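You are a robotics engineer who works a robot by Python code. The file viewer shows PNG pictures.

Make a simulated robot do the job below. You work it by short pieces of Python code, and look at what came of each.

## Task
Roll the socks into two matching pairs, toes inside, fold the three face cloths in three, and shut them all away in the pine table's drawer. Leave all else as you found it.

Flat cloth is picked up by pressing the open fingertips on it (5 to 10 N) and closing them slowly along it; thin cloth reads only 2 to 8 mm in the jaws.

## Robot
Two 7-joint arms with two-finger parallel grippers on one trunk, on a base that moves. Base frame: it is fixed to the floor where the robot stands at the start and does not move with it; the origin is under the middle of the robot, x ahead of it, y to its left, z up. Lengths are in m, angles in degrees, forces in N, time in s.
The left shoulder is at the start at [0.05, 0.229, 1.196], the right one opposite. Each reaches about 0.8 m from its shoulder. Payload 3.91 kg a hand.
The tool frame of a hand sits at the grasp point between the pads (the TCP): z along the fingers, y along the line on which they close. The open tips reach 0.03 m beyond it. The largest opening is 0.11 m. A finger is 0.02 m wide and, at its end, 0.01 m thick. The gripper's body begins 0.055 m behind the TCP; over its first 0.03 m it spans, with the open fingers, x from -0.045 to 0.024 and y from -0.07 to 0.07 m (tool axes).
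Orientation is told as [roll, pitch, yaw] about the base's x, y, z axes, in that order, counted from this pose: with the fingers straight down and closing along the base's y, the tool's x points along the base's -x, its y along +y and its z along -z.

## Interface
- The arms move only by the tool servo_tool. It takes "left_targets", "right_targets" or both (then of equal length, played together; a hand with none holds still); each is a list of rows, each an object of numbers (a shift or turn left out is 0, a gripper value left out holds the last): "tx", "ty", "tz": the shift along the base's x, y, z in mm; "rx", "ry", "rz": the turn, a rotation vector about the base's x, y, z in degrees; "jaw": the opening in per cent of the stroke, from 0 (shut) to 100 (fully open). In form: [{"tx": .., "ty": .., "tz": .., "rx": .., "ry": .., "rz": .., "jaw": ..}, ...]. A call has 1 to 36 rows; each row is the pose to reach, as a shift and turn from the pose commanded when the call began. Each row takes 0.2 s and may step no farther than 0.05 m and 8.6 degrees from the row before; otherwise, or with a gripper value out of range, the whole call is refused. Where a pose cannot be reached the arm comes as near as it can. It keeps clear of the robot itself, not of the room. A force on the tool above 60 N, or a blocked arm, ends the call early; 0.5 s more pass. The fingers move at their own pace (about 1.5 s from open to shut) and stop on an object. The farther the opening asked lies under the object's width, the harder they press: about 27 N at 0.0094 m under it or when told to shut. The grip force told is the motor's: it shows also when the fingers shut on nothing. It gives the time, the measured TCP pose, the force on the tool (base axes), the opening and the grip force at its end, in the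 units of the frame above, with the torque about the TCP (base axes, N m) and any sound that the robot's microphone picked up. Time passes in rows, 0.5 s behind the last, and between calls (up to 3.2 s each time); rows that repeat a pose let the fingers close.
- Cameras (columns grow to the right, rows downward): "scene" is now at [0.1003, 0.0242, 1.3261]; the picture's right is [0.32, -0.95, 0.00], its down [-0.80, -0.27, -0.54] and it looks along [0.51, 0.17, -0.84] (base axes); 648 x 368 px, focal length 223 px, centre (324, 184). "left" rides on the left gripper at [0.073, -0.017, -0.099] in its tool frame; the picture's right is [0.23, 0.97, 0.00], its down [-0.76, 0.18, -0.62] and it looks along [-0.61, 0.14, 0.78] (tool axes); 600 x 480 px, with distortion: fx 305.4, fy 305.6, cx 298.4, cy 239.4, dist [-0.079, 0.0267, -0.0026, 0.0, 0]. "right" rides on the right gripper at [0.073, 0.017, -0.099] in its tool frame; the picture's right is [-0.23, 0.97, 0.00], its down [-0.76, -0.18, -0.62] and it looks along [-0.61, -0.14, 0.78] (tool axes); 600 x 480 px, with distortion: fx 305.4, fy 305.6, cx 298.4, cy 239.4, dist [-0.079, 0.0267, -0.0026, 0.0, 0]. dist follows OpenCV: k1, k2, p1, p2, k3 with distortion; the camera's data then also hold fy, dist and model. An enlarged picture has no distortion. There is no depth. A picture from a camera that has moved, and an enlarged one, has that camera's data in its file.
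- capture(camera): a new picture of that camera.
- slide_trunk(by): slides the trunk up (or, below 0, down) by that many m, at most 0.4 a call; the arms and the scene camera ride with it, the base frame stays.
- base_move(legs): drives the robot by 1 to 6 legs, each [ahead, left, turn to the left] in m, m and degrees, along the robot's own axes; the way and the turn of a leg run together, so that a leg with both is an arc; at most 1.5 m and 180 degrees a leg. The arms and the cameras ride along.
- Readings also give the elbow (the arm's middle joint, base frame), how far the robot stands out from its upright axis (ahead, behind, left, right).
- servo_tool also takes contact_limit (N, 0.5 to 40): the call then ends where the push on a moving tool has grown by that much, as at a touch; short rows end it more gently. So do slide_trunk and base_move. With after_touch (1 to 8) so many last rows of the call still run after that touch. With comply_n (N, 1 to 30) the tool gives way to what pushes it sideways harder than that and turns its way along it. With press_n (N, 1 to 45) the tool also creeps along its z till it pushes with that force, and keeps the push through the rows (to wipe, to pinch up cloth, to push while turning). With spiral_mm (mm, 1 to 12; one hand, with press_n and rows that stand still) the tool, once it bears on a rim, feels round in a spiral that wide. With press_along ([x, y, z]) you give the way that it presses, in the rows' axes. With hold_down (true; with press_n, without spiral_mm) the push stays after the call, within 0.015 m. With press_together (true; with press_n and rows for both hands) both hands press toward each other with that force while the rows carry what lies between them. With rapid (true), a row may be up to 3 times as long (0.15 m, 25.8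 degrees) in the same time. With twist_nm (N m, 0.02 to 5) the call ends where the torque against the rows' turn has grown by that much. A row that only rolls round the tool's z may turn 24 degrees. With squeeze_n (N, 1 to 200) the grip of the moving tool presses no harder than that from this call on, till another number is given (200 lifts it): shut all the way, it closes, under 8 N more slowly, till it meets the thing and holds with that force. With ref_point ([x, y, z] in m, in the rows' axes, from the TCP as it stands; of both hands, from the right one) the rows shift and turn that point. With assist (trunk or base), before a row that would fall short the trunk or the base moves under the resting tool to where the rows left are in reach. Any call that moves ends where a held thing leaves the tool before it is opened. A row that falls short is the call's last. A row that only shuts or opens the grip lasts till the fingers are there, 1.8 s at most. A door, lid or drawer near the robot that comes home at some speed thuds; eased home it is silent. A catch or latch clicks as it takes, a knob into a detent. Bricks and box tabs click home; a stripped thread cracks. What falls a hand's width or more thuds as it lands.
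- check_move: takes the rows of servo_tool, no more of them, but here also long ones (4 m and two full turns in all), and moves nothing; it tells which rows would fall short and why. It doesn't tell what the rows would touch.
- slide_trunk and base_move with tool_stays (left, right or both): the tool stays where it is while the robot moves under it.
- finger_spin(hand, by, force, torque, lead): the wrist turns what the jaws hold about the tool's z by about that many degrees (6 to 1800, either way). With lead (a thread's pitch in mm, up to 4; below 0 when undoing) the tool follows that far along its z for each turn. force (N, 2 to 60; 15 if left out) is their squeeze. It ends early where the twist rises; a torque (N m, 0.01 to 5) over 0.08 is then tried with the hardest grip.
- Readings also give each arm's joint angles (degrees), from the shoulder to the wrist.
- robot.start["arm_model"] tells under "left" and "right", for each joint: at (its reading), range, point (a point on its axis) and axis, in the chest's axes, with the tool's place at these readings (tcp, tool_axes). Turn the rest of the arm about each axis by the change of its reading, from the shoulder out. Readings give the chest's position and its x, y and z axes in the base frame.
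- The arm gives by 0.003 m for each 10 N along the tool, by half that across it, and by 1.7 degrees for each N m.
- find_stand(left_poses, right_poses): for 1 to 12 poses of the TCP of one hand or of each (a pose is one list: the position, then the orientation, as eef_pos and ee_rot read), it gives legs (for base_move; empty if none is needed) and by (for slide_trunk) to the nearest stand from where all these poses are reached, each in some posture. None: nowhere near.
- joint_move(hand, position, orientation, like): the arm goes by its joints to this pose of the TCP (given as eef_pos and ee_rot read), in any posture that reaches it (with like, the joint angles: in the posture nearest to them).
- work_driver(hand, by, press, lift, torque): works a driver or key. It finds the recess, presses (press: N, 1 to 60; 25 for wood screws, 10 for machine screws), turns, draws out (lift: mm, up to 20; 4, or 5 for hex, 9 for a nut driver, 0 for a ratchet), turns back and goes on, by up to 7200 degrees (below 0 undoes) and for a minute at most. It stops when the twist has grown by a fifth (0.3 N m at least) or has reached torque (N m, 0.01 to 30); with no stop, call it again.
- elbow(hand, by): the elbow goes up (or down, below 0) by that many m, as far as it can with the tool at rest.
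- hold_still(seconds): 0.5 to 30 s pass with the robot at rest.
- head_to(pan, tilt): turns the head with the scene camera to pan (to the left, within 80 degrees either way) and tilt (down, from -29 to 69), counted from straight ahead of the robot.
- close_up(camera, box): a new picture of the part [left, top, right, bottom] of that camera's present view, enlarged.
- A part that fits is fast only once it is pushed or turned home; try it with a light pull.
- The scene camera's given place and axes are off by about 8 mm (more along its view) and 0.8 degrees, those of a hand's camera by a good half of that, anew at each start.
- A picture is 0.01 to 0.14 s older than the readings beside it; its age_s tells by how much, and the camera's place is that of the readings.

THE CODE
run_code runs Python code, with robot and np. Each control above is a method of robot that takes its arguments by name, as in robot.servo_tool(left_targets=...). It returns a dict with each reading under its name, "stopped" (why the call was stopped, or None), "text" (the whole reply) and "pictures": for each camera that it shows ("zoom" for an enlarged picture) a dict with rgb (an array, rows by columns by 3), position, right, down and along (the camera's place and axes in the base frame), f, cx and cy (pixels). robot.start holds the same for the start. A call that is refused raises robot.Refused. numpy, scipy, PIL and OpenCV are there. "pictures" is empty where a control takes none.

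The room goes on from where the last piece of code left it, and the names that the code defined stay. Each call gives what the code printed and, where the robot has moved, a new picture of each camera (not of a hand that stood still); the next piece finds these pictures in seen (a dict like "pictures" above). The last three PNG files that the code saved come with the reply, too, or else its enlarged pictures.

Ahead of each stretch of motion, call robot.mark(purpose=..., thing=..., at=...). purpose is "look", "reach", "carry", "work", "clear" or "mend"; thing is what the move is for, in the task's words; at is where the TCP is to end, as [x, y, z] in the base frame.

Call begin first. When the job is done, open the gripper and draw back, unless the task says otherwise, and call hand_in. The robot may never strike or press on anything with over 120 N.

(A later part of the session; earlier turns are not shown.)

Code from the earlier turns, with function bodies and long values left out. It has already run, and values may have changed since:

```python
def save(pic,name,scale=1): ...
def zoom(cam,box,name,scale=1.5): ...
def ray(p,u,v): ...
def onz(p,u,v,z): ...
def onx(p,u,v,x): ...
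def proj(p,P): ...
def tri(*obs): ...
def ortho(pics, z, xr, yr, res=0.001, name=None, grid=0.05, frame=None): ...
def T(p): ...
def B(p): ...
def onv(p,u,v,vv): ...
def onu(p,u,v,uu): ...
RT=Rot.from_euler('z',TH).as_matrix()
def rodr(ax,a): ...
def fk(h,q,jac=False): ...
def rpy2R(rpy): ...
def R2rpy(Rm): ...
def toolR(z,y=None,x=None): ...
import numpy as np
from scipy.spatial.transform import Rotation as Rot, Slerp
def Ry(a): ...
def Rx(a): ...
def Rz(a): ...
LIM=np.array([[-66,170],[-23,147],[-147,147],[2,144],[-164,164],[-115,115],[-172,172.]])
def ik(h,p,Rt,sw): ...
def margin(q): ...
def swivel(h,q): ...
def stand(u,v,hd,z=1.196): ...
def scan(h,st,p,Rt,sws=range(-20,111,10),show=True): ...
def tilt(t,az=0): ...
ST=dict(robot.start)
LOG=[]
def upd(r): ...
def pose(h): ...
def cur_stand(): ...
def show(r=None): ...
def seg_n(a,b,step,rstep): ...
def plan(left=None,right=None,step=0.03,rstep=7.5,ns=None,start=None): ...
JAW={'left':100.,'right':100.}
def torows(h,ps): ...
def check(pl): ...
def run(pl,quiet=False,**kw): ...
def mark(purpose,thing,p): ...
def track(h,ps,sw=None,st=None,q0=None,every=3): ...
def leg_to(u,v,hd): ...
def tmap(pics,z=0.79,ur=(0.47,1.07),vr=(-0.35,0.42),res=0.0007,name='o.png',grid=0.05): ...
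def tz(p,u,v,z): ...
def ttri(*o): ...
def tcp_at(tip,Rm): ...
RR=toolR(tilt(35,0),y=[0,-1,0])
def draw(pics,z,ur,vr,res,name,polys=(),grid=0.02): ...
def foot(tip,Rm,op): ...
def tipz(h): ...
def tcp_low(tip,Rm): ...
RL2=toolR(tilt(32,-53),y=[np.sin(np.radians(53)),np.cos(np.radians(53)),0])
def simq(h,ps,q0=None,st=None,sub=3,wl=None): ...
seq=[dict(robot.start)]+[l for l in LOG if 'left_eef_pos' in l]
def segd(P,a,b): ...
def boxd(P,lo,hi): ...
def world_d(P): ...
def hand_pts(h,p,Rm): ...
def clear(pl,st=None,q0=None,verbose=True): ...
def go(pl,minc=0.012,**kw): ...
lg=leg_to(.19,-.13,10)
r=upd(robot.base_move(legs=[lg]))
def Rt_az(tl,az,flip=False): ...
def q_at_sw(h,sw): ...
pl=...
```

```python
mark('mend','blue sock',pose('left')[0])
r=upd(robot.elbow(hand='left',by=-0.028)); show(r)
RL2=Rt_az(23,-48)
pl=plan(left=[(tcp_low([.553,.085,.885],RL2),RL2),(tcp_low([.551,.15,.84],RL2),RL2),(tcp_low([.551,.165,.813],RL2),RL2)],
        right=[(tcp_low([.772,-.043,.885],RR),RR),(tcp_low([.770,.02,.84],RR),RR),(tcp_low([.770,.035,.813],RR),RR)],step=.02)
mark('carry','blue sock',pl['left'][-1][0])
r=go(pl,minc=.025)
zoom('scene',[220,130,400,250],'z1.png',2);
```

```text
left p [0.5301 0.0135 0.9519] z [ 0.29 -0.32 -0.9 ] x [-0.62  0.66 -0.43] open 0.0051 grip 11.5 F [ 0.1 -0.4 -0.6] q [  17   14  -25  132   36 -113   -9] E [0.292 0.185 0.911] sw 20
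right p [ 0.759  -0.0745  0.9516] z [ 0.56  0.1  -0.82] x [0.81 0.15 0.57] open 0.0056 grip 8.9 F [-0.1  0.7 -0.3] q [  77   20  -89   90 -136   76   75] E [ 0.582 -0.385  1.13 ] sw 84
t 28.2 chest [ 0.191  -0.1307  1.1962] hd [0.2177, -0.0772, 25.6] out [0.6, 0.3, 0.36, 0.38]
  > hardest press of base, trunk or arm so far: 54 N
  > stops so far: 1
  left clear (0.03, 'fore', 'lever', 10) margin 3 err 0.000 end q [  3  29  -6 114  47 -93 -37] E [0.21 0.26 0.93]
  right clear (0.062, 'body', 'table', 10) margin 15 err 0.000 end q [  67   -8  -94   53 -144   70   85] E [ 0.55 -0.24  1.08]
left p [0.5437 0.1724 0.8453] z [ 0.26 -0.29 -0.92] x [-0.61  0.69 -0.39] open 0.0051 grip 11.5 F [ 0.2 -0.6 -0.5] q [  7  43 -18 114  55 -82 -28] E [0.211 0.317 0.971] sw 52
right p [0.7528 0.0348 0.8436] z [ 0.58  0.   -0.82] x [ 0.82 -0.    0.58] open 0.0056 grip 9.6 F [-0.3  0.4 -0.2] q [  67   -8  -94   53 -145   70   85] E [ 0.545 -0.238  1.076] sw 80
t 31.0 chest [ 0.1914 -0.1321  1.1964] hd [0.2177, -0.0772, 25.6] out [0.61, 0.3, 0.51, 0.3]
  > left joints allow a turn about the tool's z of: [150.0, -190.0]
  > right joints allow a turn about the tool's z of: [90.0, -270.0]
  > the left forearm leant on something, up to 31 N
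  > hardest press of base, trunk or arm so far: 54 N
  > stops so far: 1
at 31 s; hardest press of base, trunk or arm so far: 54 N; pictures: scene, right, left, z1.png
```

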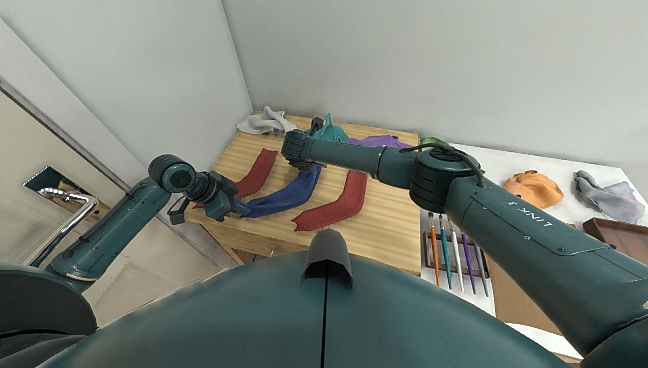

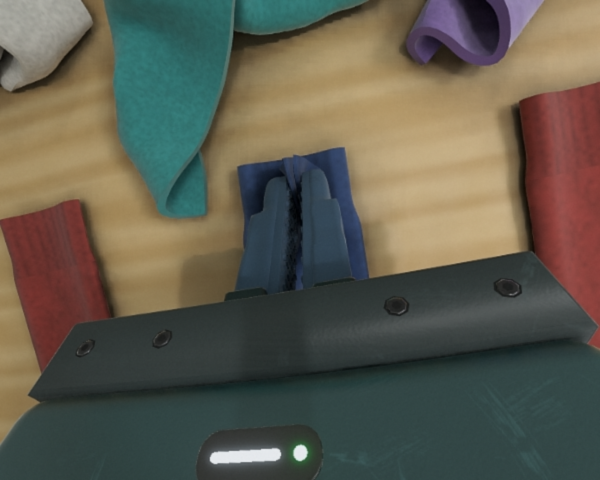

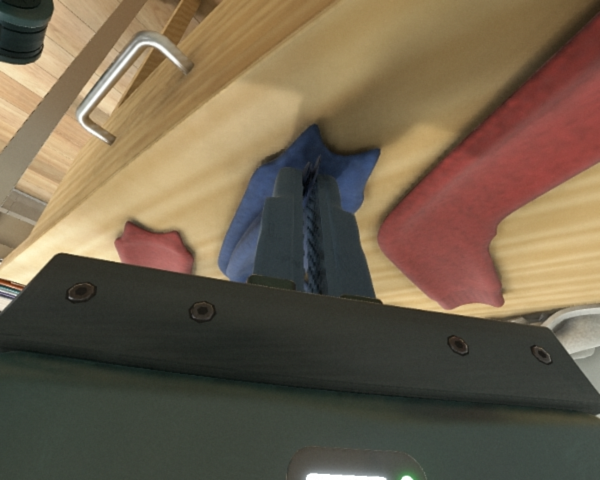

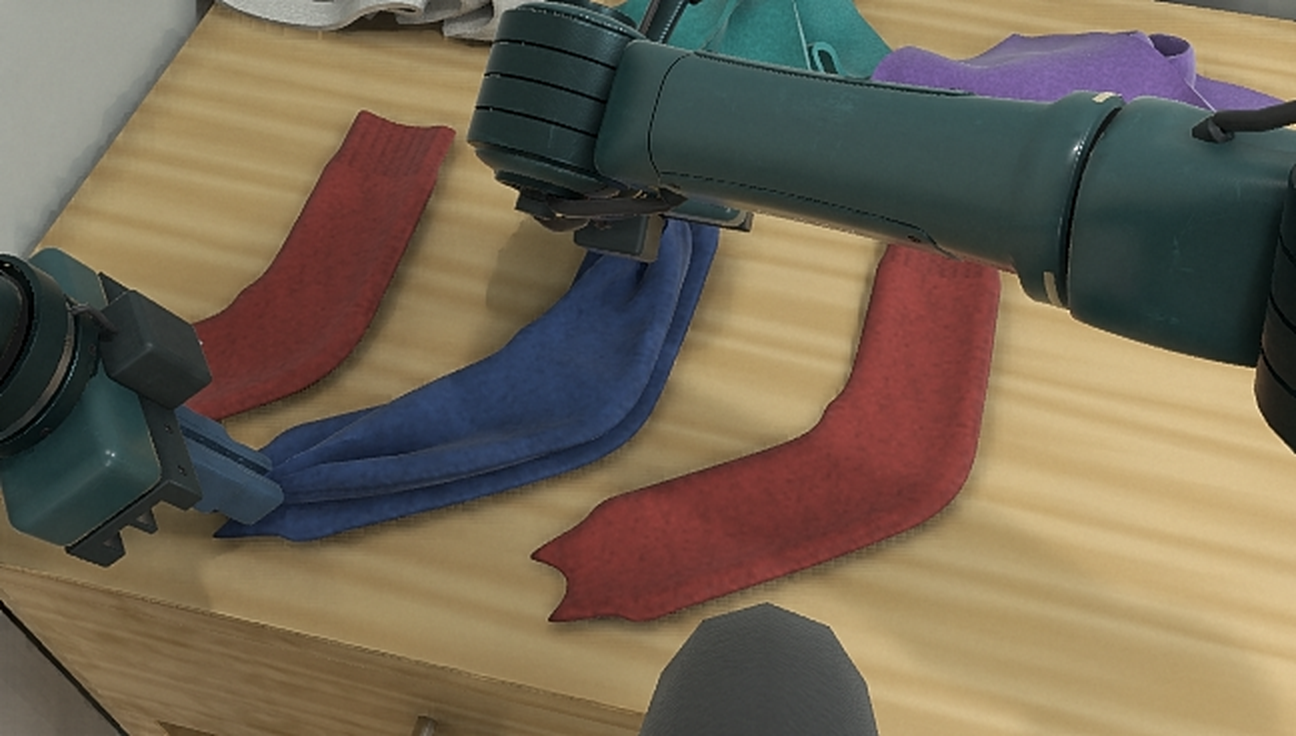

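```python
mark('mend','blue sock',pose('left')[0])
r=upd(robot.elbow(hand='left',by=-0.065)); show(r)
pL,RmL=pose('left'); pR,RmR=pose('right')
mark('clear','blue sock',pL+[0,0,.02])
r=run(plan(left=[(None,None,62),(pL+[0,0,.02],None,66)],right=[(None,None,68),(None,None,70)],ns=[3,2]))
zoom('scene',[220,130,400,250],'z1.png',2);zoom('scene',[0,150,150,280],'z2.png',1.5);
```

```text
left p [0.543  0.1738 0.8447] z [ 0.26 -0.29 -0.92] x [-0.61  0.69 -0.39] open 0.0051 grip 11.8 F [ 0.  -0.6 -0.6] q [   3   20    0  114   40 -100  -44] E [0.215 0.215 0.907] sw 23
right p [0.7528 0.0351 0.8436] z [ 0.58  0.   -0.82] x [ 0.82 -0.    0.58] open 0.0056 grip 9.1 F [-0.4  0.7 -0.6] q [  67   -8  -94   53 -145   70   85] E [ 0.545 -0.238  1.076] sw 80
t 32.3 chest [ 0.1907 -0.1304  1.1967] hd [0.2177, -0.0772, 25.6] out [0.61, 0.3, 0.4, 0.3]
  > the left forearm leant on something, up to 14 N
  > hardest press of base, trunk or arm so far: 54 N
  > stops so far: 1
left p [0.5424 0.1731 0.8646] z [ 0.26 -0.29 -0.92] x [-0.61  0.69 -0.39] open 0.0731 grip 0.1 F [ 0.3 -0.6 -0.6] q [   4   22    0  117   42 -102  -41] E [0.221 0.225 0.911] sw 24
right p [0.7527 0.0351 0.8437] z [ 0.58  0.   -0.82] x [ 0.82 -0.    0.58] open 0.0775 grip 0.1 F [-0.5  0.9 -0.3] q [  67   -8  -94   54 -145   70   85] E [ 0.545 -0.238  1.076] sw 80
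t 34.6 chest [ 0.1911 -0.1305  1.196 ] hd [0.2177, -0.0772, 25.6] out [0.62, 0.3, 0.41, 0.3]
  > left joints allow a turn about the tool's z of: [150.0, -230.0]
  > right joints allow a turn about the tool's z of: [90.0, -270.0]
  > hardest press of base, trunk or arm so far: 54 N
  > stops so far: 1
at 35 s; hardest press of base, trunk or arm so far: 54 N; pictures: scene, right, left, z1.png, z2.png
```

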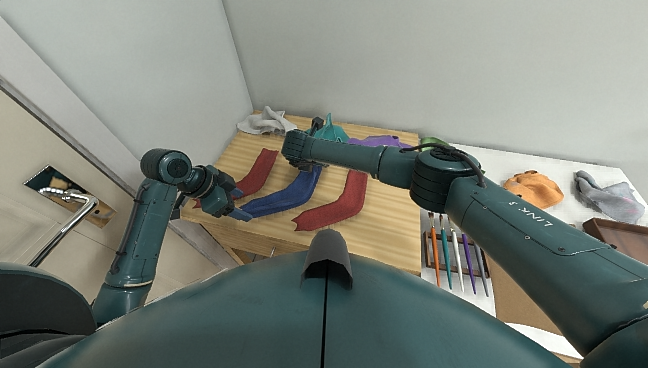

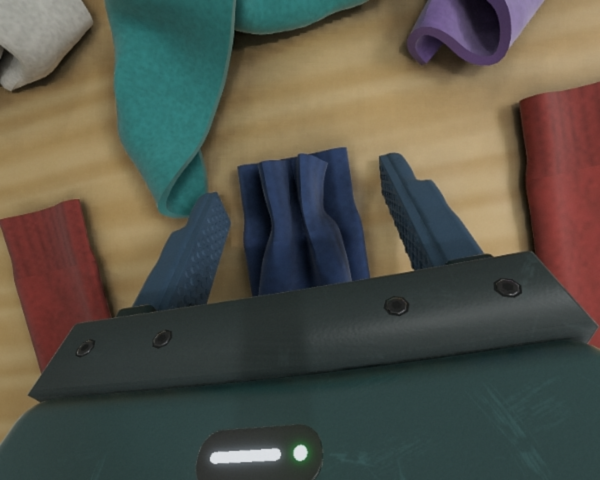

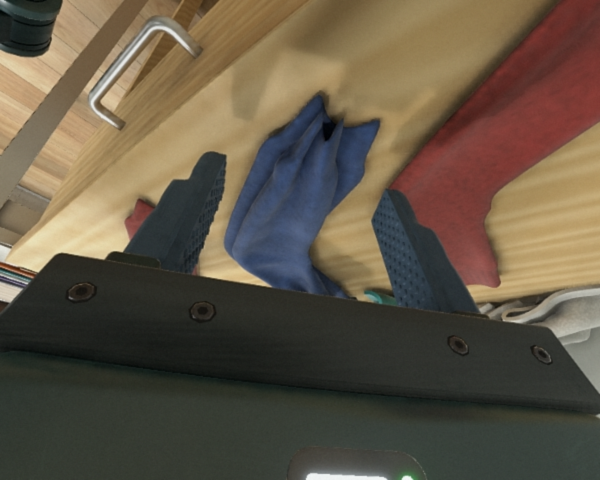

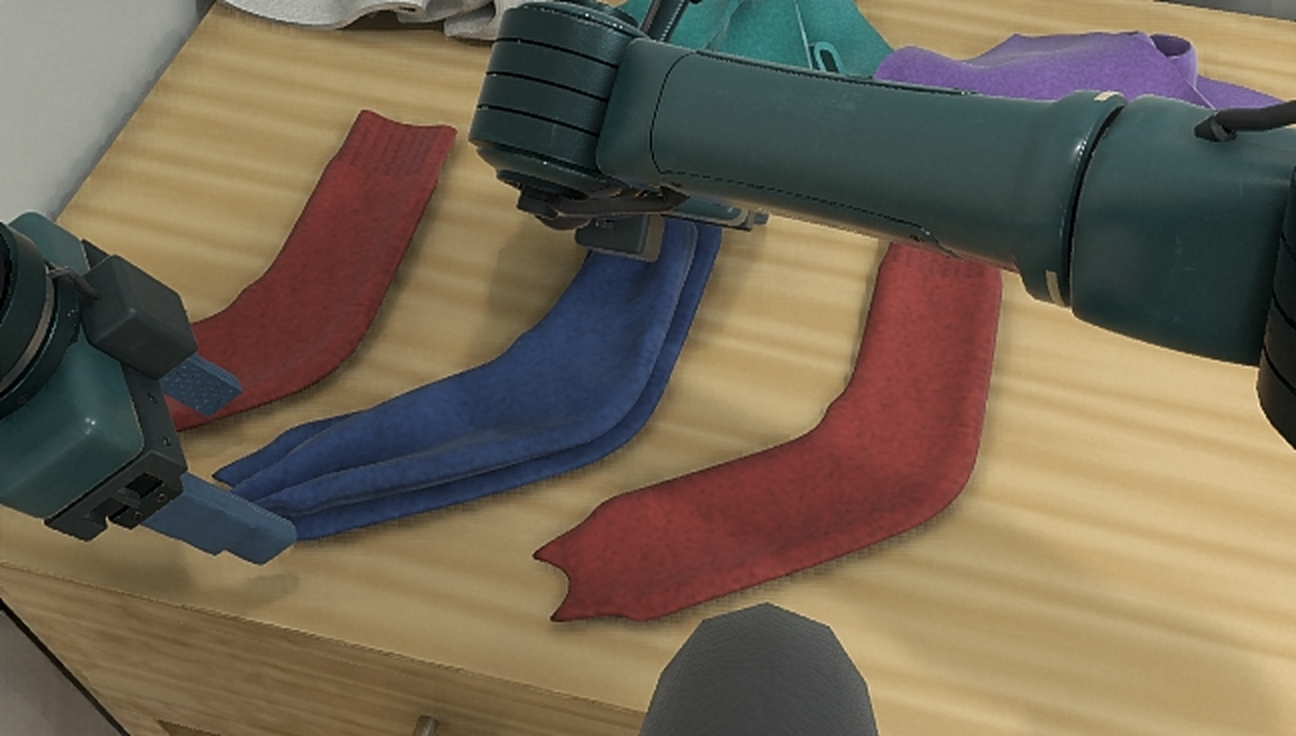

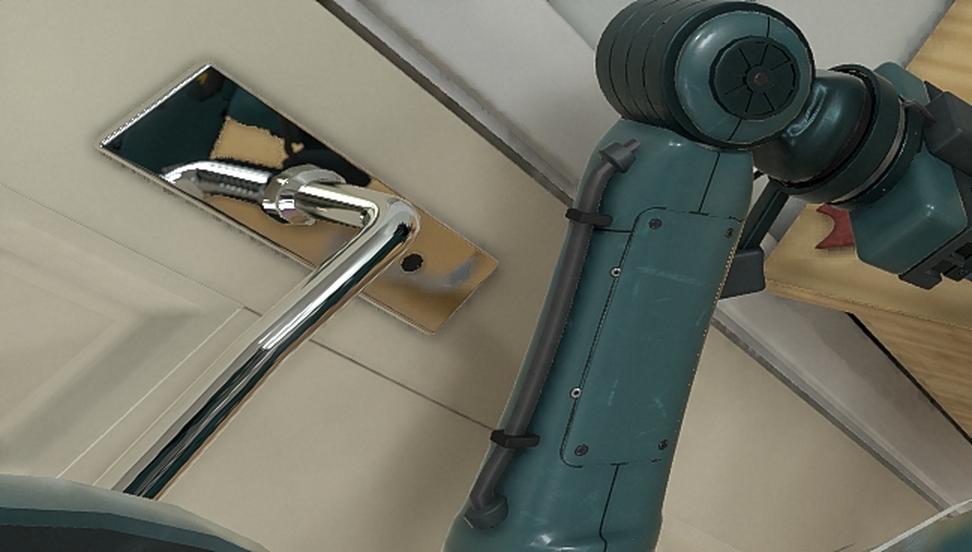

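```python
mark('reach','blue socks',tcp_low([.770,.035,.8035],RR))
r=run(plan(right=[(tcp_low([.769,.035,.8038],RR),RR,68),(None,None,0),(None,None,0)],ns=[2,3,1]),squeeze_n=14)
print(tipz('right'))
# candidate winding postures
c,Rc=cur_stand()
for q in ([25,5,-35,85,-160,0,-168],[25,0,-40,80,-160,0,-168],[30,0,-45,72,-160,0,-168],[20,0,-40,82,-160,0,-168]):
    tcp,Rm,pts=fk('left',np.array(q,float)); print(q,'tcp',Rc@tcp+c,'z',Rc@Rm[:,2],'x',Rc@Rm[:,0],'E',Rc@pts[3]+c)
```

```text
left p [0.5424 0.1732 0.8644] z [ 0.26 -0.29 -0.92] x [-0.61  0.69 -0.39] open 0.0731 grip 0.1 F [ 0.3 -0.6 -0.7] q [   4   22    0  117   42 -102  -41] E [0.222 0.224 0.91 ] sw 24
right p [0.7515 0.0353 0.8345] z [ 0.57 -0.   -0.82] x [ 0.82 -0.    0.57] open 0.0067 grip 19.1 F [-0.2  0.4  0.3] q [  66   -8  -94   52 -145   69   85] E [ 0.543 -0.235  1.072] sw 80
t 39.1 chest [ 0.191  -0.1305  1.196 ] hd [0.2177, -0.0772, 25.6] out [0.61, 0.3, 0.41, 0.3]
  > left_mean force: [0.42, -0.54, -0.71]
  > right_mean force: [-0.4, 0.46, 0.12]
  > right joints allow a turn about the tool's z of: [90.0, -270.0]
  > hardest press of base, trunk or arm so far: 54 N
  > stops so far: 1
0.8041583880491444
[25, 5, -35, 85, -160, 0, -168] tcp [ 0.7803 -0.0545  1.0119] z [ 0.8828 -0.4143  0.2211] x [ 0.0942 -0.3049 -0.9478] E [0.3412 0.1445 0.9221]
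[25, 0, -40, 80, -160, 0, -168] tcp [ 0.7701 -0.1213  0.9816] z [ 0.8557 -0.4916  0.1615] x [-0.0029 -0.3167 -0.9486] E [0.3453 0.1163 0.9215]
[30, 0, -45, 72, -160, 0, -168] tcp [ 0.7854 -0.1373  0.9496] z [ 0.8426 -0.534   0.0686] x [-0.0475 -0.2008 -0.9785] E [0.3675 0.119  0.9346]
[20, 0, -40, 82, -160, 0, -168] tcp [ 0.7468 -0.1276  0.9536] z [ 0.8596 -0.4945  0.1287] x [-0.0586 -0.3456 -0.9366] E [0.3212 0.1121 0.9099]
at 39 s; hardest press of base, trunk or arm so far: 54 N; pictures: scene, right
```

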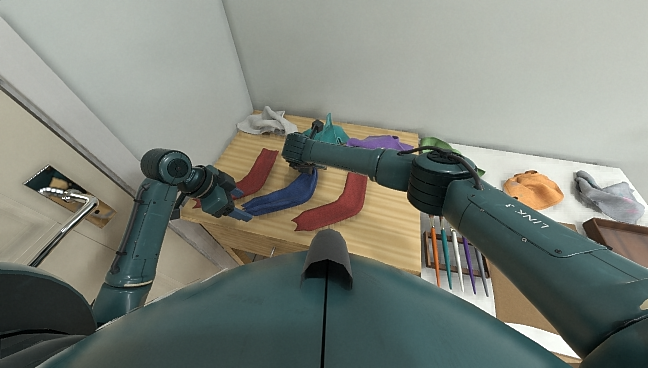

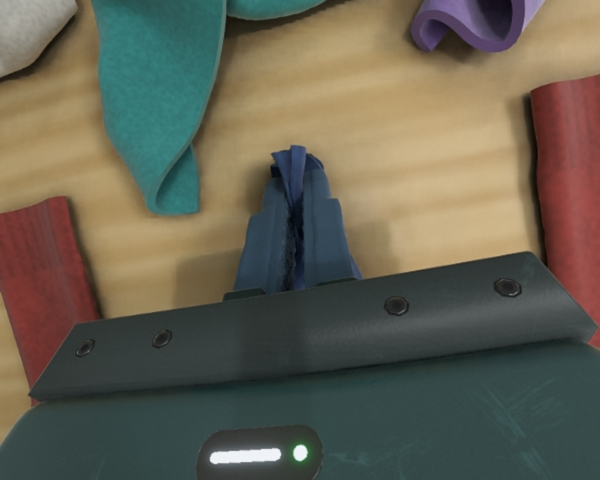

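```python
pl=plan(right=[([.735,.04,.90],Rt_az(42,3,True)),([.68,.05,1.03],Rt_az(60,18,True)),([.67,.03,1.16],Rt_az(78,38,True)),([.72,-.10,1.27],Rt_az(90,60,True))],step=.03)
mark('carry','blue socks',pl['right'][-1][0])
check(pl); r=go(pl)
```

```text
19 rows; right hand would fall short: row 14, 15, 16, 17 (row 14: joint 5 at its end (1 is at the shoulder); short by 0.017 m and 3.0 degrees; another posture of the arm reaches the last pose; with assist the robot looks for a place from which the rows are in reach)
  right clear (0.072, 'body', 'table', 0) margin 2 err 0.138 end q [  78   49  -61  115 -124   25   33] E [ 0.53 -0.53  1.16]
left p [0.5426 0.1733 0.8647] z [ 0.26 -0.29 -0.92] x [-0.61  0.69 -0.39] open 0.0731 grip 0.0 F [ 0.1 -0.3 -0.8] q [   4   22    0  117   42 -102  -41] E [0.222 0.224 0.911] sw 24
right p [0.6738 0.0213 1.1672] z [ 0.76  0.62 -0.2 ] x [0.15 0.13 0.98] open 0.0063 grip 17.3 F [-0.7  1.6 -0.7] q [ 118   16 -115  117 -164   59  113] E [ 0.56  -0.369  1.329] sw 121
t 42.5 chest [ 0.191  -0.1305  1.1959] hd [0.2177, -0.0772, 25.6] out [0.54, 0.3, 0.41, 0.36]
  > right hand out of reach, approached as far as the arm can: row 14 (row 14: joint 5 at its end (1 is at the shoulder); short by 0.017 m and 3.0 degrees)
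  > right joints allow a turn about the tool's z of: [80.0, -290.0]
  > hardest press of base, trunk or arm so far: 54 N
  > stops so far: 1
at 43 s; hardest press of base, trunk or arm so far: 54 N; pictures: scene, right
```

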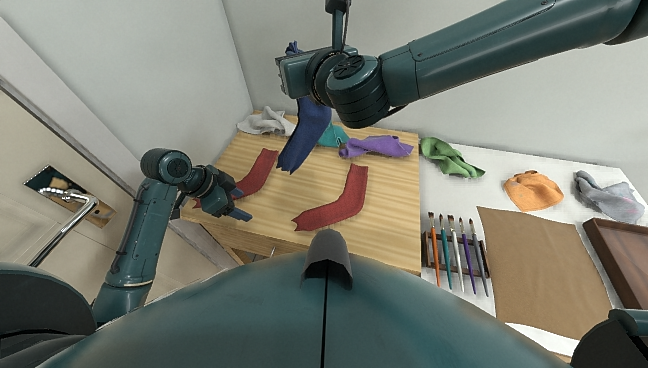

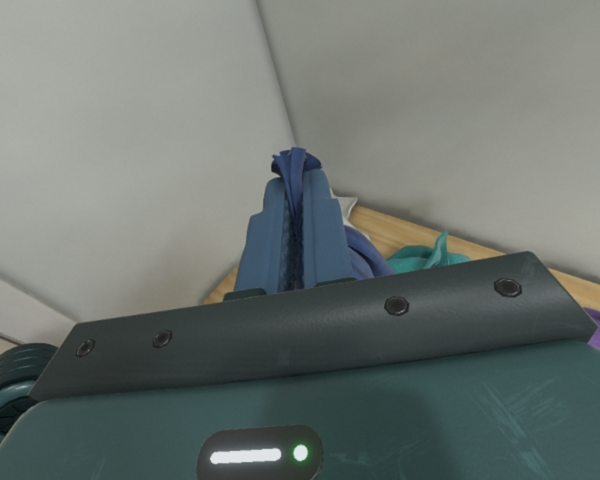

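```python
zoom('scene',[230,20,410,200],'z1.png',2)
def jpath(h,qb,qa=None,n=16,st=None,verbose=True):
    c,Rc=st or cur_stand(); qa=np.array(ST[h+'_joint angles'] if qa is None else qa,float); qb=np.array(qb,float); best=(9,)
    for i,f in enumerate(np.linspace(0,1,n)):
        q=qa+(qb-qa)*f; tcp,Rm,pts=fk(h,q); p=Rc@tcp+c; Rm=Rc@Rm; S,E,W=[Rc@pts[k]+c for k in (1,3,5)]
        ff=np.linspace(0,1,8)[:,None]; body,cam=hand_pts(h,p,Rm); tips=p+np.array([[0,.06,.03],[0,-.06,.03]])@Rm.T
        for nm,P,rad in (('upper',S+(E-S)*ff,.062),('fore',E+(W-E)*ff,.055),('wrist',W+(p-.10*Rm[:,2]-W)*ff,.048),('body',body,0),('cam',cam,.024),('tips',tips,.01)):
            for k,dv in world_d(P).items():
                v=dv.min()-rad
                if v<best[0]: best=(round(float(v),3),nm,k,i)
        if verbose and i%3==0: print('  ',np.round(p,2),'z',np.round(Rm[:,2],2),'x',np.round(Rm[:,0],2))
    print(h,'clear',best); return p,Rm
def jmove(h,q):
    c,Rc=cur_stand(); tcp,Rm,_=fk(h,np.array(q,float)); p=Rc@tcp+c; Rm=Rc@Rm
    r=upd(robot.joint_move(hand=h,position=[float(x) for x in B(p)],orientation=[float(x) for x in R2rpy(RT@Rm)],like=[float(x) for x in q])); show(r); return r
st=cur_stand()
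for p in ([.66,-.06,1.29],[.72,-.10,1.15],[.70,-.16,1.03]):
    print(p); scan('right',st,p,Rt_az(90,60,True),range(20,121,20))
jpath('left',[22,0,-40,80,-160,0,-168]);
```

```text
[0.66, -0.06, 1.29]
   20 [  50    7  -19  123   43  -71 -172] m0 E [ 0.53 -0.34  1.01]
   20 [  50    7  -19  123 -137   71    8] m21 E [ 0.53 -0.34  1.01]
   40 [  58   23  -31  123   46  -58 -158] m14 E [ 0.55 -0.41  1.06]
   40 [  58   23  -31  123 -134   58   22] m21 E [ 0.55 -0.41  1.06]
   60 [  70   36  -47  123   45  -45 -142] m21 E [ 0.55 -0.47  1.12]
   60 [  70   36  -47  123 -135   45   38] m21 E [ 0.55 -0.47  1.12]
   80 [  90   45  -70  123   37  -33 -120] m21 E [ 0.54 -0.51  1.2 ]
   80 [  90   45  -70  123 -143   33   60] m21 E [ 0.54 -0.51  1.2 ]
   100 [115  47 -99 123  17 -25 -88] m21 E [ 0.52 -0.52  1.29]
   100 [ 115   47  -99  123 -163   25   92] m1 E [ 0.52 -0.52  1.29]
   100 [-65 133  81 123  17 -25 -88] m1 E [ 0.52 -0.52  1.29]
   100 [ -65  133   81  123 -163   25   92] m1 E [ 0.52 -0.52  1.29]
   120 [ 137   41 -124  123  -14  -24  -44] m21 E [ 0.49 -0.5   1.37]
   120 [-43 139  56 123 -14 -24 -44] m8 E [ 0.49 -0.5   1.37]
[0.72, -0.1, 1.15]
   20 [ 29  15 -14 116  57 -51 162] m10 E [ 0.45 -0.39  0.94]
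   20 [  29   15  -14  116 -123   51  -18] m28 E [ 0.45 -0.39  0.94]
   40 [  35   31  -28  116 -122   36   -5] m28 E [ 0.47 -0.46  0.98]
   60 [  48   44  -47  116   50  -22 -164] m8 E [ 0.5  -0.52  1.05]
   60 [  48   44  -47  116 -130   22   16] m28 E [ 0.5  -0.52  1.05]
   80 [  70   52  -74  116   10  -13 -112] m28 E [ 0.51 -0.54  1.13]
   100 [  97   52 -107  116  -43  -18  -47] m28 E [ 0.52 -0.54  1.21]
   100 [  97   52 -107  116  137   18  133] m27 E [ 0.52 -0.54  1.21]
   120 [ 118   43 -134  116  -57  -32  -21] m13 E [ 0.53 -0.51  1.29]
   120 [ 118   43 -134  116  123   32  159] m13 E [ 0.53 -0.51  1.29]
   120 [-62 137  46 116 -57 -32 -21] m4 E [ 0.53 -0.51  1.29]
   120 [-62 137  46 116 123  32 159] m4 E [ 0.53 -0.51  1.29]
[0.7, -0.16, 1.03]
   20 [  7  17  -5 114  78 -45 132] m30 E [ 0.35 -0.43  0.9 ]
   20 [   7   17   -5  114 -102   45  -48] m30 E [ 0.35 -0.43  0.9 ]
   40 [ 11  33 -18 114  85 -28 136] m30 E [ 0.38 -0.5   0.94]
   40 [ 11  33 -18 114 -95  28 -44] m30 E [ 0.38 -0.5   0.94]
   60 [ 21  48 -36 114  96 -11 136] m30 E [ 0.41 -0.55  1.  ]
   60 [ 21  48 -36 114 -84  11 -44] m30 E [ 0.41 -0.55  1.  ]
   80 [  42   59  -65  114 -104   -6  -14] m30 E [ 0.45 -0.58  1.07]
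   80 [ 42  59 -65 114  76   6 166] m6 E [ 0.45 -0.58  1.07]
   100 [  75   60 -105  114  -87  -23  -20] m30 E [ 0.49 -0.57  1.15]
   100 [  75   60 -105  114   93   23  160] m12 E [ 0.49 -0.57  1.15]
   120 [ 100   52 -137  114  -80  -40  -17] m10 E [ 0.52 -0.54  1.22]
   120 [ 100   52 -137  114  100   40  163] m9 E [ 0.52 -0.54  1.22]
   [0.54 0.17 0.86] z [ 0.26 -0.29 -0.92] x [-0.62  0.69 -0.39]
   [0.63 0.24 0.86] z [ 0.53  0.28 -0.8 ] x [-0.39  0.92  0.06]
   [0.69 0.26 0.92] z [ 0.72  0.62 -0.32] x [-0.15  0.59  0.79]
   [0.74 0.17 1.  ] z [0.87 0.44 0.23] x [-0.04 -0.4   0.91]
   [0.76 0.01 1.02] z [ 0.91 -0.09  0.41] x [-0.1  -1.   -0.01]
   [ 0.76 -0.12  0.95] z [ 0.86 -0.49  0.12] x [-0.05 -0.33 -0.94]
left clear (-0.01, 'tips', 'table', 2)
at 45 s; hardest press of base, trunk or arm so far: 54 N; pictures: z1.png
```

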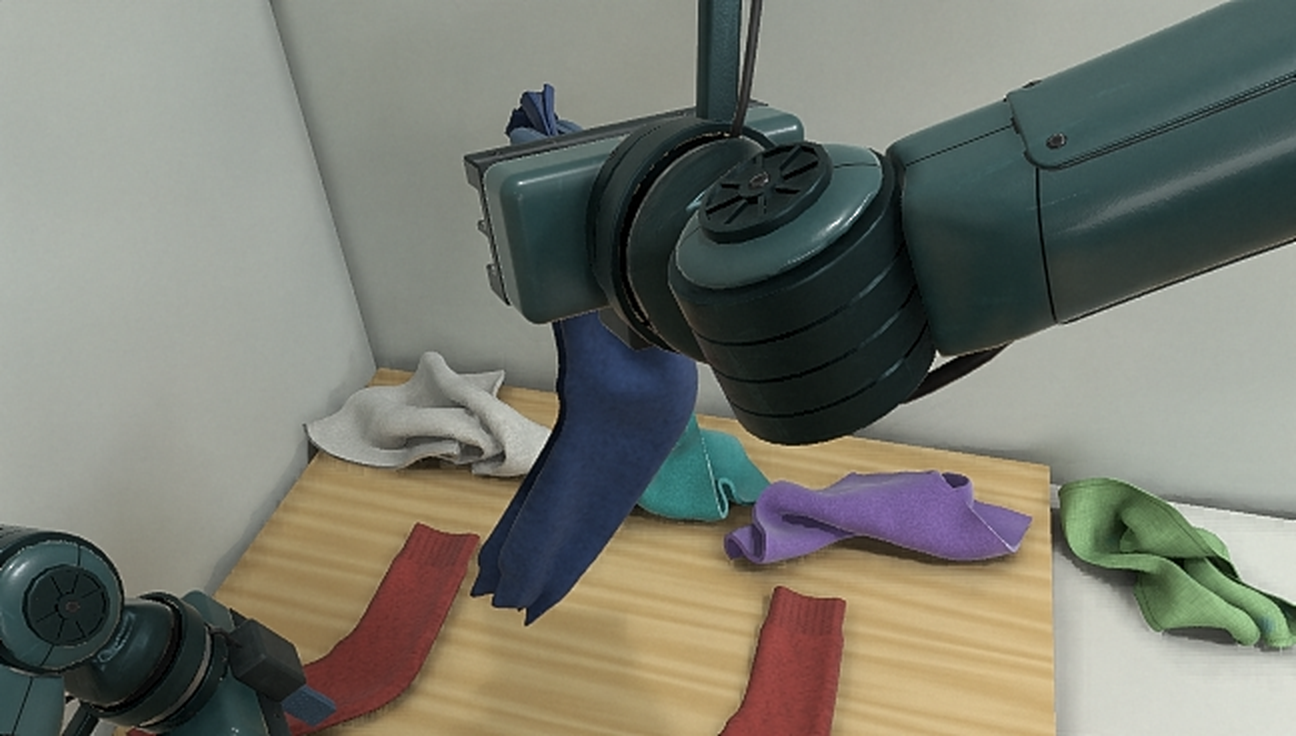

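```python
zs=zoom('scene',[230,20,410,200],'t.png',2)
def onplane(p,u,v,P,n):
    o,d=ray(p,u,v); o=T(o); d=T(d); n=np.array(n,float); return o+d*((np.array(P)-o)@n)/(d@n)
pR,RmR=pose('right'); n=RmR[:,2]*[1,1,0]; n/=np.linalg.norm(n); w=np.array([n[1],-n[0],0]); P=pR+RmR[:,2]*0.012
for off in (0,-.02):
  for nm,uv in dict(cuff=(535,100),heel=(697,390),instep=(557,425),toeA=(472,593),toeB=(527,625),toeA2=(492,603)).items():
    X=onplane(zs,uv[0]/2,uv[1]/2,P+n*off,n); print(off,nm,X,'w %.3f z %.3f'%((X-P)@w,(X-P)[2]))
```

```text
0 cuff [0.678  0.0347 1.1882] w -0.008 z 0.023
0 heel [ 0.7271 -0.0252  1.0303] w 0.070 z -0.134
0 instep [0.6742 0.0393 1.0345] w -0.014 z -0.130
0 toeA [0.6333 0.0891 0.9351] w -0.078 z -0.230
0 toeB [0.6519 0.0664 0.8911] w -0.049 z -0.274
0 toeA2 [0.6399 0.0811 0.9213] w -0.068 z -0.244
-0.02 cuff [0.6582 0.0273 1.1958] w -0.015 z 0.031
-0.02 heel [ 0.7048 -0.0294  1.0462] w 0.059 z -0.119
-0.02 instep [0.6546 0.0317 1.0501] w -0.020 z -0.115
-0.02 toeA [0.6159 0.0788 0.956 ] w -0.081 z -0.209
-0.02 toeB [0.6335 0.0574 0.9143] w -0.053 z -0.251
-0.02 toeA2 [0.6221 0.0712 0.9428] w -0.071 z -0.222
at 45 s; hardest press of base, trunk or arm so far: 54 N; pictures: t.png
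```

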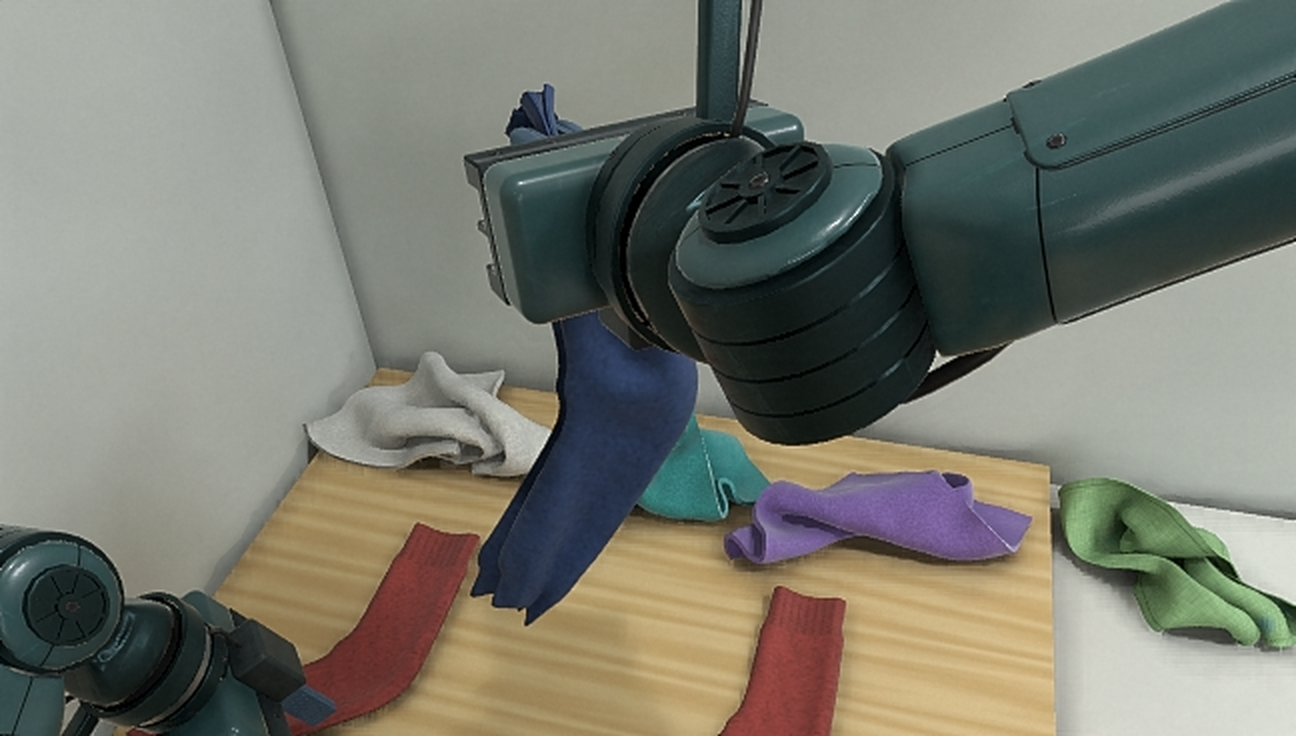

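```python
c,Rc=cur_stand(); st2=(c+[0,0,.08],Rc)
def fkw(h,q,st=None):
    c,Rc=st or cur_stand(); tcp,Rm,pts=fk(h,np.array(q,float)); return Rc@tcp+c,Rc@Rm,Rc@pts[3]+c
def azel(z): return np.round([np.degrees(np.arctan2(z[1],z[0])),np.degrees(np.arcsin(z[2]))],1)
for q in ([18,3,-36,92,-160,0,-168],[18,3,-36,92,-160,45,-168],[14,3,-32,98,-160,50,-168],[14,3,-32,98,-160,0,-168]):
    p,Rm,E=fkw('left',q,st2); print(q,p,azel(Rm[:,2]),'y',Rm[:,1],'E',E)
a_az=-28
Rcl=toolR(tilt(57,a_az),y=[-np.sin(np.radians(a_az)),np.cos(np.radians(a_az)),0])
for p in ([.70,-.07,.97],[.70,-.10,.97]):
    print(p); scan('left',st2,p,Rcl,(-10,0,10,20,30)); print(' flipped'); scan('left',st2,p,Rcl@np.diag([-1.,-1,1]),(-10,0,10,20,30))
```

```text
[18, 3, -36, 92, -160, 0, -168] [ 0.7363 -0.0891  1.0913] [-27.5  14.7] y [ 0.509   0.8028 -0.3108] E [0.3092 0.1276 0.9859]
[18, 3, -36, 92, -160, 45, -168] [ 0.7113 -0.0939  0.9482] [-32.9 -30. ] y [ 0.3724  0.8818 -0.2897] E [0.3092 0.1276 0.9859]
[14, 3, -32, 98, -160, 50, -168] [ 0.6941 -0.0773  0.9554] [-32.6 -31.2] y [ 0.3285  0.885  -0.3302] E [0.2895 0.1253 0.9791]
[14, 3, -32, 98, -160, 0, -168] [ 0.7221 -0.0631  1.1129] [-24.   18.1] y [ 0.4826  0.8029 -0.3502] E [0.2895 0.1253 0.9791]
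[0.7, -0.07, 0.97]
   -10 [  9 -12 -19 100  11 -58 -23] m11 E [0.28 0.04 0.98]
   0 [ 11  -5 -25 100  13 -57 -14] m18 E [0.28 0.08 0.98]
   10 [ 15   1 -31 100  14 -55  -5] m24 E [0.3  0.12 0.98]
   20 [ 19   7 -38 100  15 -53   4] m30 E [0.31 0.15 0.99]
   30 [ 24  13 -46 100  15 -51  14] m36 E [0.33 0.18 1.  ]
 flipped
   -10 [  9 -12 -19 100  11 -58 157] m11 E [0.28 0.04 0.98]
   0 [ 11  -5 -25 100  13 -57 166] m6 E [0.28 0.08 0.98]
   30 [  24   13  -46  100   15  -51 -166] m6 E [0.33 0.18 1.  ]
[0.7, -0.1, 0.97]
   -10 [  9 -14 -23  98   7 -56 -18] m9 E [0.28 0.04 0.98]
   0 [ 12  -7 -29  98   8 -55  -9] m16 E [0.29 0.07 0.98]
   10 [ 16  -1 -35  98  10 -54   0] m22 E [0.3  0.11 0.98]
   20 [ 21   5 -42  98  10 -53   9] m28 E [0.32 0.14 0.99]
   30 [ 26  10 -50  98  11 -51  19] m33 E [0.34 0.17 1.01]
 flipped
   -10 [  9 -14 -23  98   7 -56 162] m9 E [0.28 0.04 0.98]
   0 [ 12  -7 -29  98   8 -55 171] m1 E [0.29 0.07 0.98]
   20 [  21    5  -42   98   10  -53 -171] m1 E [0.32 0.14 0.99]
   30 [  26   10  -50   98   11  -51 -161] m11 E [0.34 0.17 1.01]
at 45 s; hardest press of base, trunk or arm so far: 54 N; pictures: none, as the robot has not moved
```

```python
def best_q(h,p,Rm,sw,near,st=None):
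    c,Rc=st or cur_stand(); qs,E=ik(h,Rc.T@(np.array(p,float)-c),Rc.T@Rm,sw); qs=[q for q in qs if margin(q)>0]
    return min(qs,key=lambda x:np.abs(x-np.array(near)).sum())
QC=[16,3,-34,95,-160,48,-168]
pC,RC,_=fkw('left',QC,st2); print(pC,azel(RC[:,2]))
Rh=Rt_az(90,57,True); wv=np.array([np.cos(np.radians(-33)),np.sin(np.radians(-33)),0]); bv=Rh[:,2]
pHc=pC-.008*RC[:,2]+.052*wv+[0,0,.24]-.012*bv; pHw=pHc+.115*wv+[0,0,.03]; print(pHc,pHw)
qw=best_q('right',pHw,Rh,40,[50,30,-30,100,-130,40,10],st2); print(np.round(qw), np.round(best_q('right',pHc,Rh,40,qw,st2)))
jpath('right',qw,st=st2); jpath('left',QC,st=st2)
mark('carry','blue socks',pHw)
r=upd(robot.slide_trunk(by=0.08)); show(r)
r=jmove('right',qw)
```

```text
[ 0.702  -0.0858  0.9505] [-32.9 -31.1]
[ 0.7333 -0.1205  1.1946] [ 0.8298 -0.1831  1.2246]
[ 41.  34. -23.  93. -91.  37. -36.] [  29.   32.  -26.  114. -121.   32.  -10.]
   [0.67 0.02 1.25] z [ 0.76  0.62 -0.2 ] x [0.15 0.13 0.98]
   [0.67 0.04 1.24] z [ 0.64  0.68 -0.35] x [0.24 0.26 0.94]
   [0.68 0.04 1.25] z [ 0.5   0.77 -0.41] x [0.27 0.31 0.91]
   [0.72 0.01 1.25] z [ 0.39  0.86 -0.33] x [0.24 0.25 0.94]
   [ 0.77 -0.07  1.25] z [ 0.41  0.9  -0.17] x [0.15 0.12 0.98]
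   [ 0.83 -0.18  1.22] z [ 0.54  0.84 -0.  ] x [-0.  0.  1.]
right clear (0.124, 'tips', 'back', 15)
   [0.54 0.17 0.94] z [ 0.26 -0.29 -0.92] x [-0.62  0.69 -0.39]
   [0.65 0.24 0.97] z [ 0.68  0.26 -0.68] x [-0.36  0.93  0.  ]
   [0.71 0.23 1.07] z [ 0.9   0.43 -0.06] x [-0.22  0.58  0.79]
   [0.73 0.1  1.13] z [ 0.94 -0.01  0.35] x [-0.32 -0.44  0.84]
   [ 0.72 -0.05  1.07] z [ 0.84 -0.54  0.1 ] x [-0.52 -0.84 -0.13]
   [ 0.7  -0.09  0.95] z [ 0.72 -0.47 -0.52] x [-0.6  -0.04 -0.8 ]
left clear (0.043, 'fore', 'lever', 0)
left p [0.5429 0.1735 0.9437] z [ 0.26 -0.29 -0.92] x [-0.61  0.69 -0.39] open 0.0731 grip 0.0 F [ 0.1 -0.5 -0.7] q [   4   22    0  116   42 -102  -41] E [0.222 0.223 0.991] sw 24
right p [0.6746 0.021  1.2465] z [ 0.76  0.62 -0.2 ] x [0.15 0.13 0.98] open 0.0063 grip 17.7 F [-0.9  1.4 -1.1] q [ 118   16 -116  117 -164   59  113] E [ 0.56  -0.369  1.409] sw 121
t 46.2 chest [ 0.1911 -0.1305  1.2765] hd [0.2177, -0.0772, 25.6] out [0.54, 0.3, 0.41, 0.36]
  > hardest press of base, trunk or arm so far: 54 N
  > stops so far: 1
Traceback (most recent call last):
  File "code34", line 12, in <module>
    r=jmove('right',qw)
  File "code31", line 15, in jmove
    r=upd(robot.joint_move(hand=h,position=[float(x) for x in B(p)],orientation=[float(x) for x in R2rpy(RT@Rm)],like=[float(x) for x in q])); show(r); return r
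          ~~~~~~~~~~~~~~~~^^^^^^^^^^^^^^^^^^^^^^^^^^^^^^^^^^^^^^^^^^^^^^^^^^^^^^^^^^^^^^^^^^^^^^^^^^^^^^^^^^^^^^^^^^^^^^^^^^^^^^^^^^^^^^^^^^
Refused: it found no way there; nothing moved
at 46 s; hardest press of base, trunk or arm so far: 54 N; pictures: scene, right, left
```

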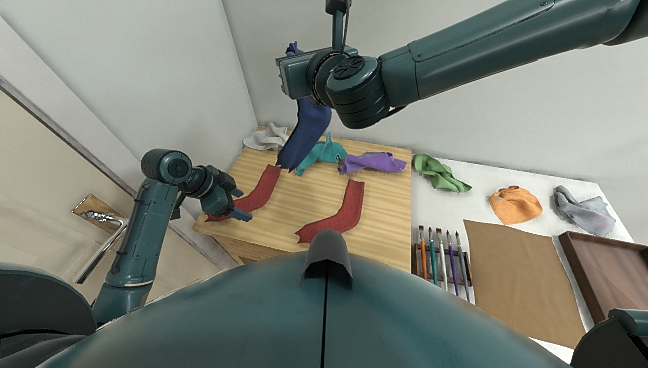

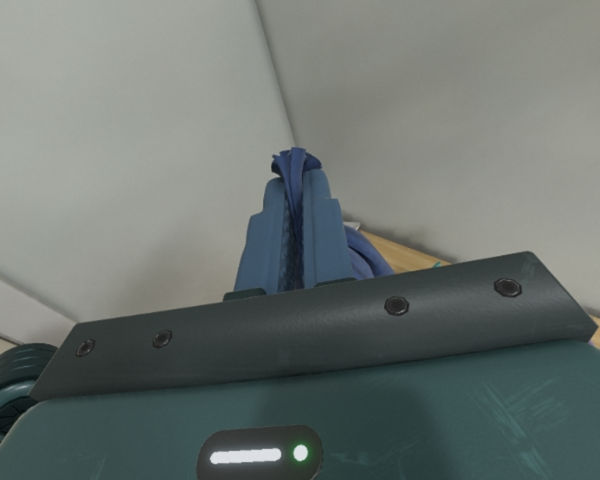

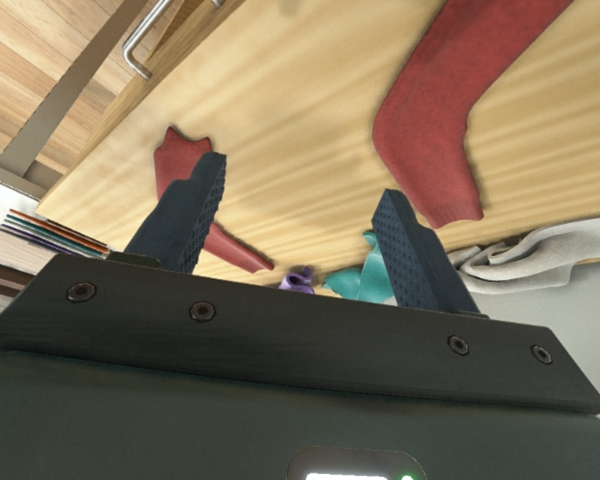

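```python
for sw in (110,90,70,50,40): q,E=q_at_sw('right',sw); print(sw,np.round(q),E)
mark('carry','blue socks',pHw)
r=upd(robot.elbow(hand='right',by=-0.27)); show(r)
pl=plan(right=[(pHw,Rh)],step=.025)
clear(pl); check(pl);
```

```text
110 [ 109.   20. -107.  117. -164.   62.  103.] [ 0.5756 -0.383   1.3657]
90 [  91.   22.  -89.  117. -166.   66.   84.] [ 0.5876 -0.3923  1.2806]
70 [  73.   19.  -72.  117. -169.   70.   66.] [ 0.5783 -0.3803  1.1954]
50 [  57.   12.  -57.  117. -173.   72.   48.] [ 0.5489 -0.3485  1.1205]
40 [  51.    7.  -50.  117. -176.   73.   39.] [ 0.5277 -0.3263  1.0898]
left p [0.5429 0.1737 0.9448] z [ 0.26 -0.29 -0.92] x [-0.61  0.69 -0.39] open 0.0731 grip 0.1 F [ 0.1 -0.5 -0.7] q [   4   22    0  117   42 -102  -41] E [0.222 0.224 0.99 ] sw 24
right p [0.6742 0.0208 1.2475] z [ 0.76  0.62 -0.2 ] x [0.15 0.13 0.98] open 0.0063 grip 18.0 F [-0.8  1.7 -0.9] q [ 115   18 -112  117 -164   60  110] E [ 0.566 -0.375  1.395] sw 117
t 47.2 chest [ 0.1906 -0.1301  1.2761] hd [0.2177, -0.0772, 25.6] out [0.54, 0.3, 0.41, 0.37]
  > right hand out of reach, approached as far as the arm can: row 1
  > hardest press of base, trunk or arm so far: 54 N
  > stops so far: 1
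  right clear (0.171, 'body', 'back', 10) margin 0 err 0.303 end q [ 56  49 -51  93 -66  18 -45] E [ 0.5  -0.53  1.17]
11 rows; right hand would fall short: row 1, 2, 3, 4, 5, 6, 7, 8, 9, 10, 11 (row 1: joint 5 at its end (1 is at the shoulder); short by 0.022 m and 2.0 degrees; another posture of the arm reaches the last pose; with assist the robot looks for a place from which the rows are in reach)
at 47 s; hardest press of base, trunk or arm so far: 54 N; pictures: scene
```

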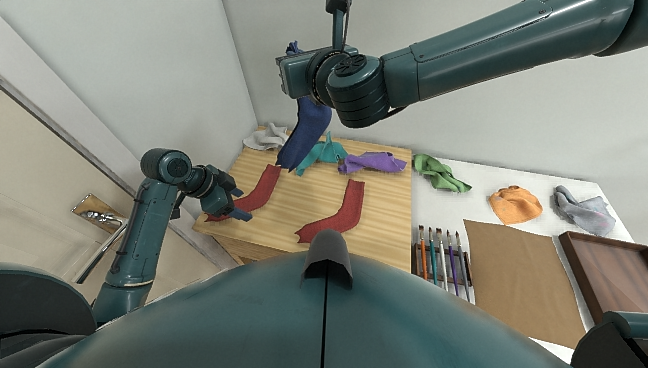

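```python
def jrows(h,qs,n,jaw=None,st=None):
    qs=[np.array(ST[h+'_joint angles'],float)]+[np.array(q,float) for q in qs]; out=[]
    p0,R0_,_=fkw(h,qs[0],st); pm,Rmm=pose(h) if st is None else (p0,R0_)
    for a,b,k in zip(qs[:-1],qs[1:],n):
        for f in np.linspace(0,1,k+1)[1:]:
            p,Rm,_=fkw(h,a+(b-a)*f,st); out.append((p+(pm-p0),Rm,JAW[h] if jaw is None else jaw))
    return out
def ok(pl): 
    r=check(pl); return 'every row is in reach' in r['text']
def go(pl,minc=0.012,**kw):
    w,_=clear(pl)
    if w<minc: print('NOT RUN: clearance',w); return None
    if not ok(pl): print('NOT RUN: reach'); return None
    return run(pl,**kw)
for wp in ([([.68,.02,1.245],Rt_az(72,55,True)),([.76,-.07,1.24],Rt_az(76,62,True)),(pHw,Rh)],[([.69,.02,1.245],Rt_az(72,55,True)),(pHw,Rt_az(85,57,True))]):
    pl=plan(right=wp,step=.025); clear(pl); check(pl)
```

```text
right clear (0.171, 'body', 'back', 13) margin 1 err 0.001 end q [  81   55  -87   93 -162  -10   66] E [ 0.51 -0.55  1.25]
14 rows; every row is in reach
  right clear (0.17, 'body', 'back', 12) margin 1 err 0.001 end q [  92   55 -100   93 -162   -9   72] E [ 0.51 -0.55  1.28]
13 rows; every row is in reach
at 47 s; hardest press of base, trunk or arm so far: 54 N; pictures: scene
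```

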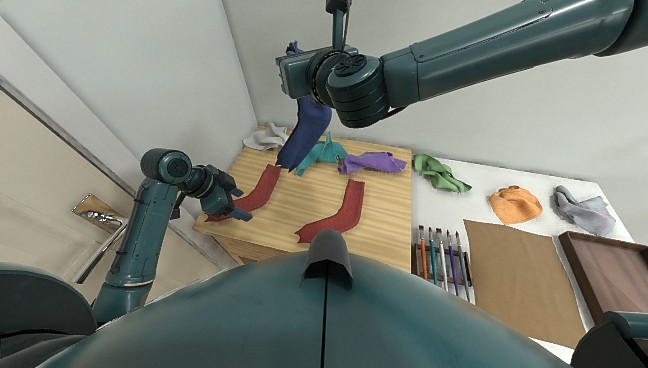

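```python
for tl,az in ((75,62),(80,68),(70,57),(80,75)):
    pl=plan(right=[([.68,.015,1.245],Rt_az(70,57,True)),([.76,-.08,1.24],Rt_az(70,65,True)),(pHw,Rt_az(tl,az,True))],step=.025); print(tl,az,end=''); w,res=clear(pl)
    print([tuple(np.round(o[0][4:]).astype(int).tolist()) for o in res['right'][::2]])
```

```text
75 62  right clear (0.16, 'body', 'back', 13) margin 2 err 0.001 end q [ 114   48 -125   89 -162  -18   83] E [ 0.52 -0.53  1.35]
[(-162, 50, 106), (-157, 28, 99), (-158, 16, 95), (-160, 3, 93), (-162, -6, 90), (-162, -10, 87), (-162, -15, 84)]
80 68  right clear (0.154, 'body', 'back', 13) margin 2 err 0.001 end q [ 106   49 -118   84 -162  -27   78] E [ 0.52 -0.53  1.33]
[(-162, 50, 106), (-157, 28, 99), (-158, 16, 95), (-160, 3, 93), (-162, -7, 90), (-162, -14, 84), (-162, -23, 80)]
70 57  right clear (0.165, 'body', 'back', 13) margin 2 err 0.001 end q [ 121   45 -134   92 -162  -12   90] E [ 0.52 -0.52  1.38]
[(-162, 50, 106), (-157, 28, 99), (-158, 16, 95), (-160, 3, 93), (-161, -5, 91), (-162, -8, 91), (-162, -10, 90)]
80 75  right clear (0.146, 'body', 'back', 13) margin 2 err 0.001 end q [ 106   46 -121   77 -162  -39   78] E [ 0.53 -0.52  1.33]
[(-162, 50, 106), (-157, 28, 99), (-158, 16, 95), (-160, 3, 93), (-162, -9, 89), (-162, -20, 84), (-162, -32, 80)]
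at 47 s; hardest press of base, trunk or arm so far: 54 N; pictures: none, as the robot has not moved
```

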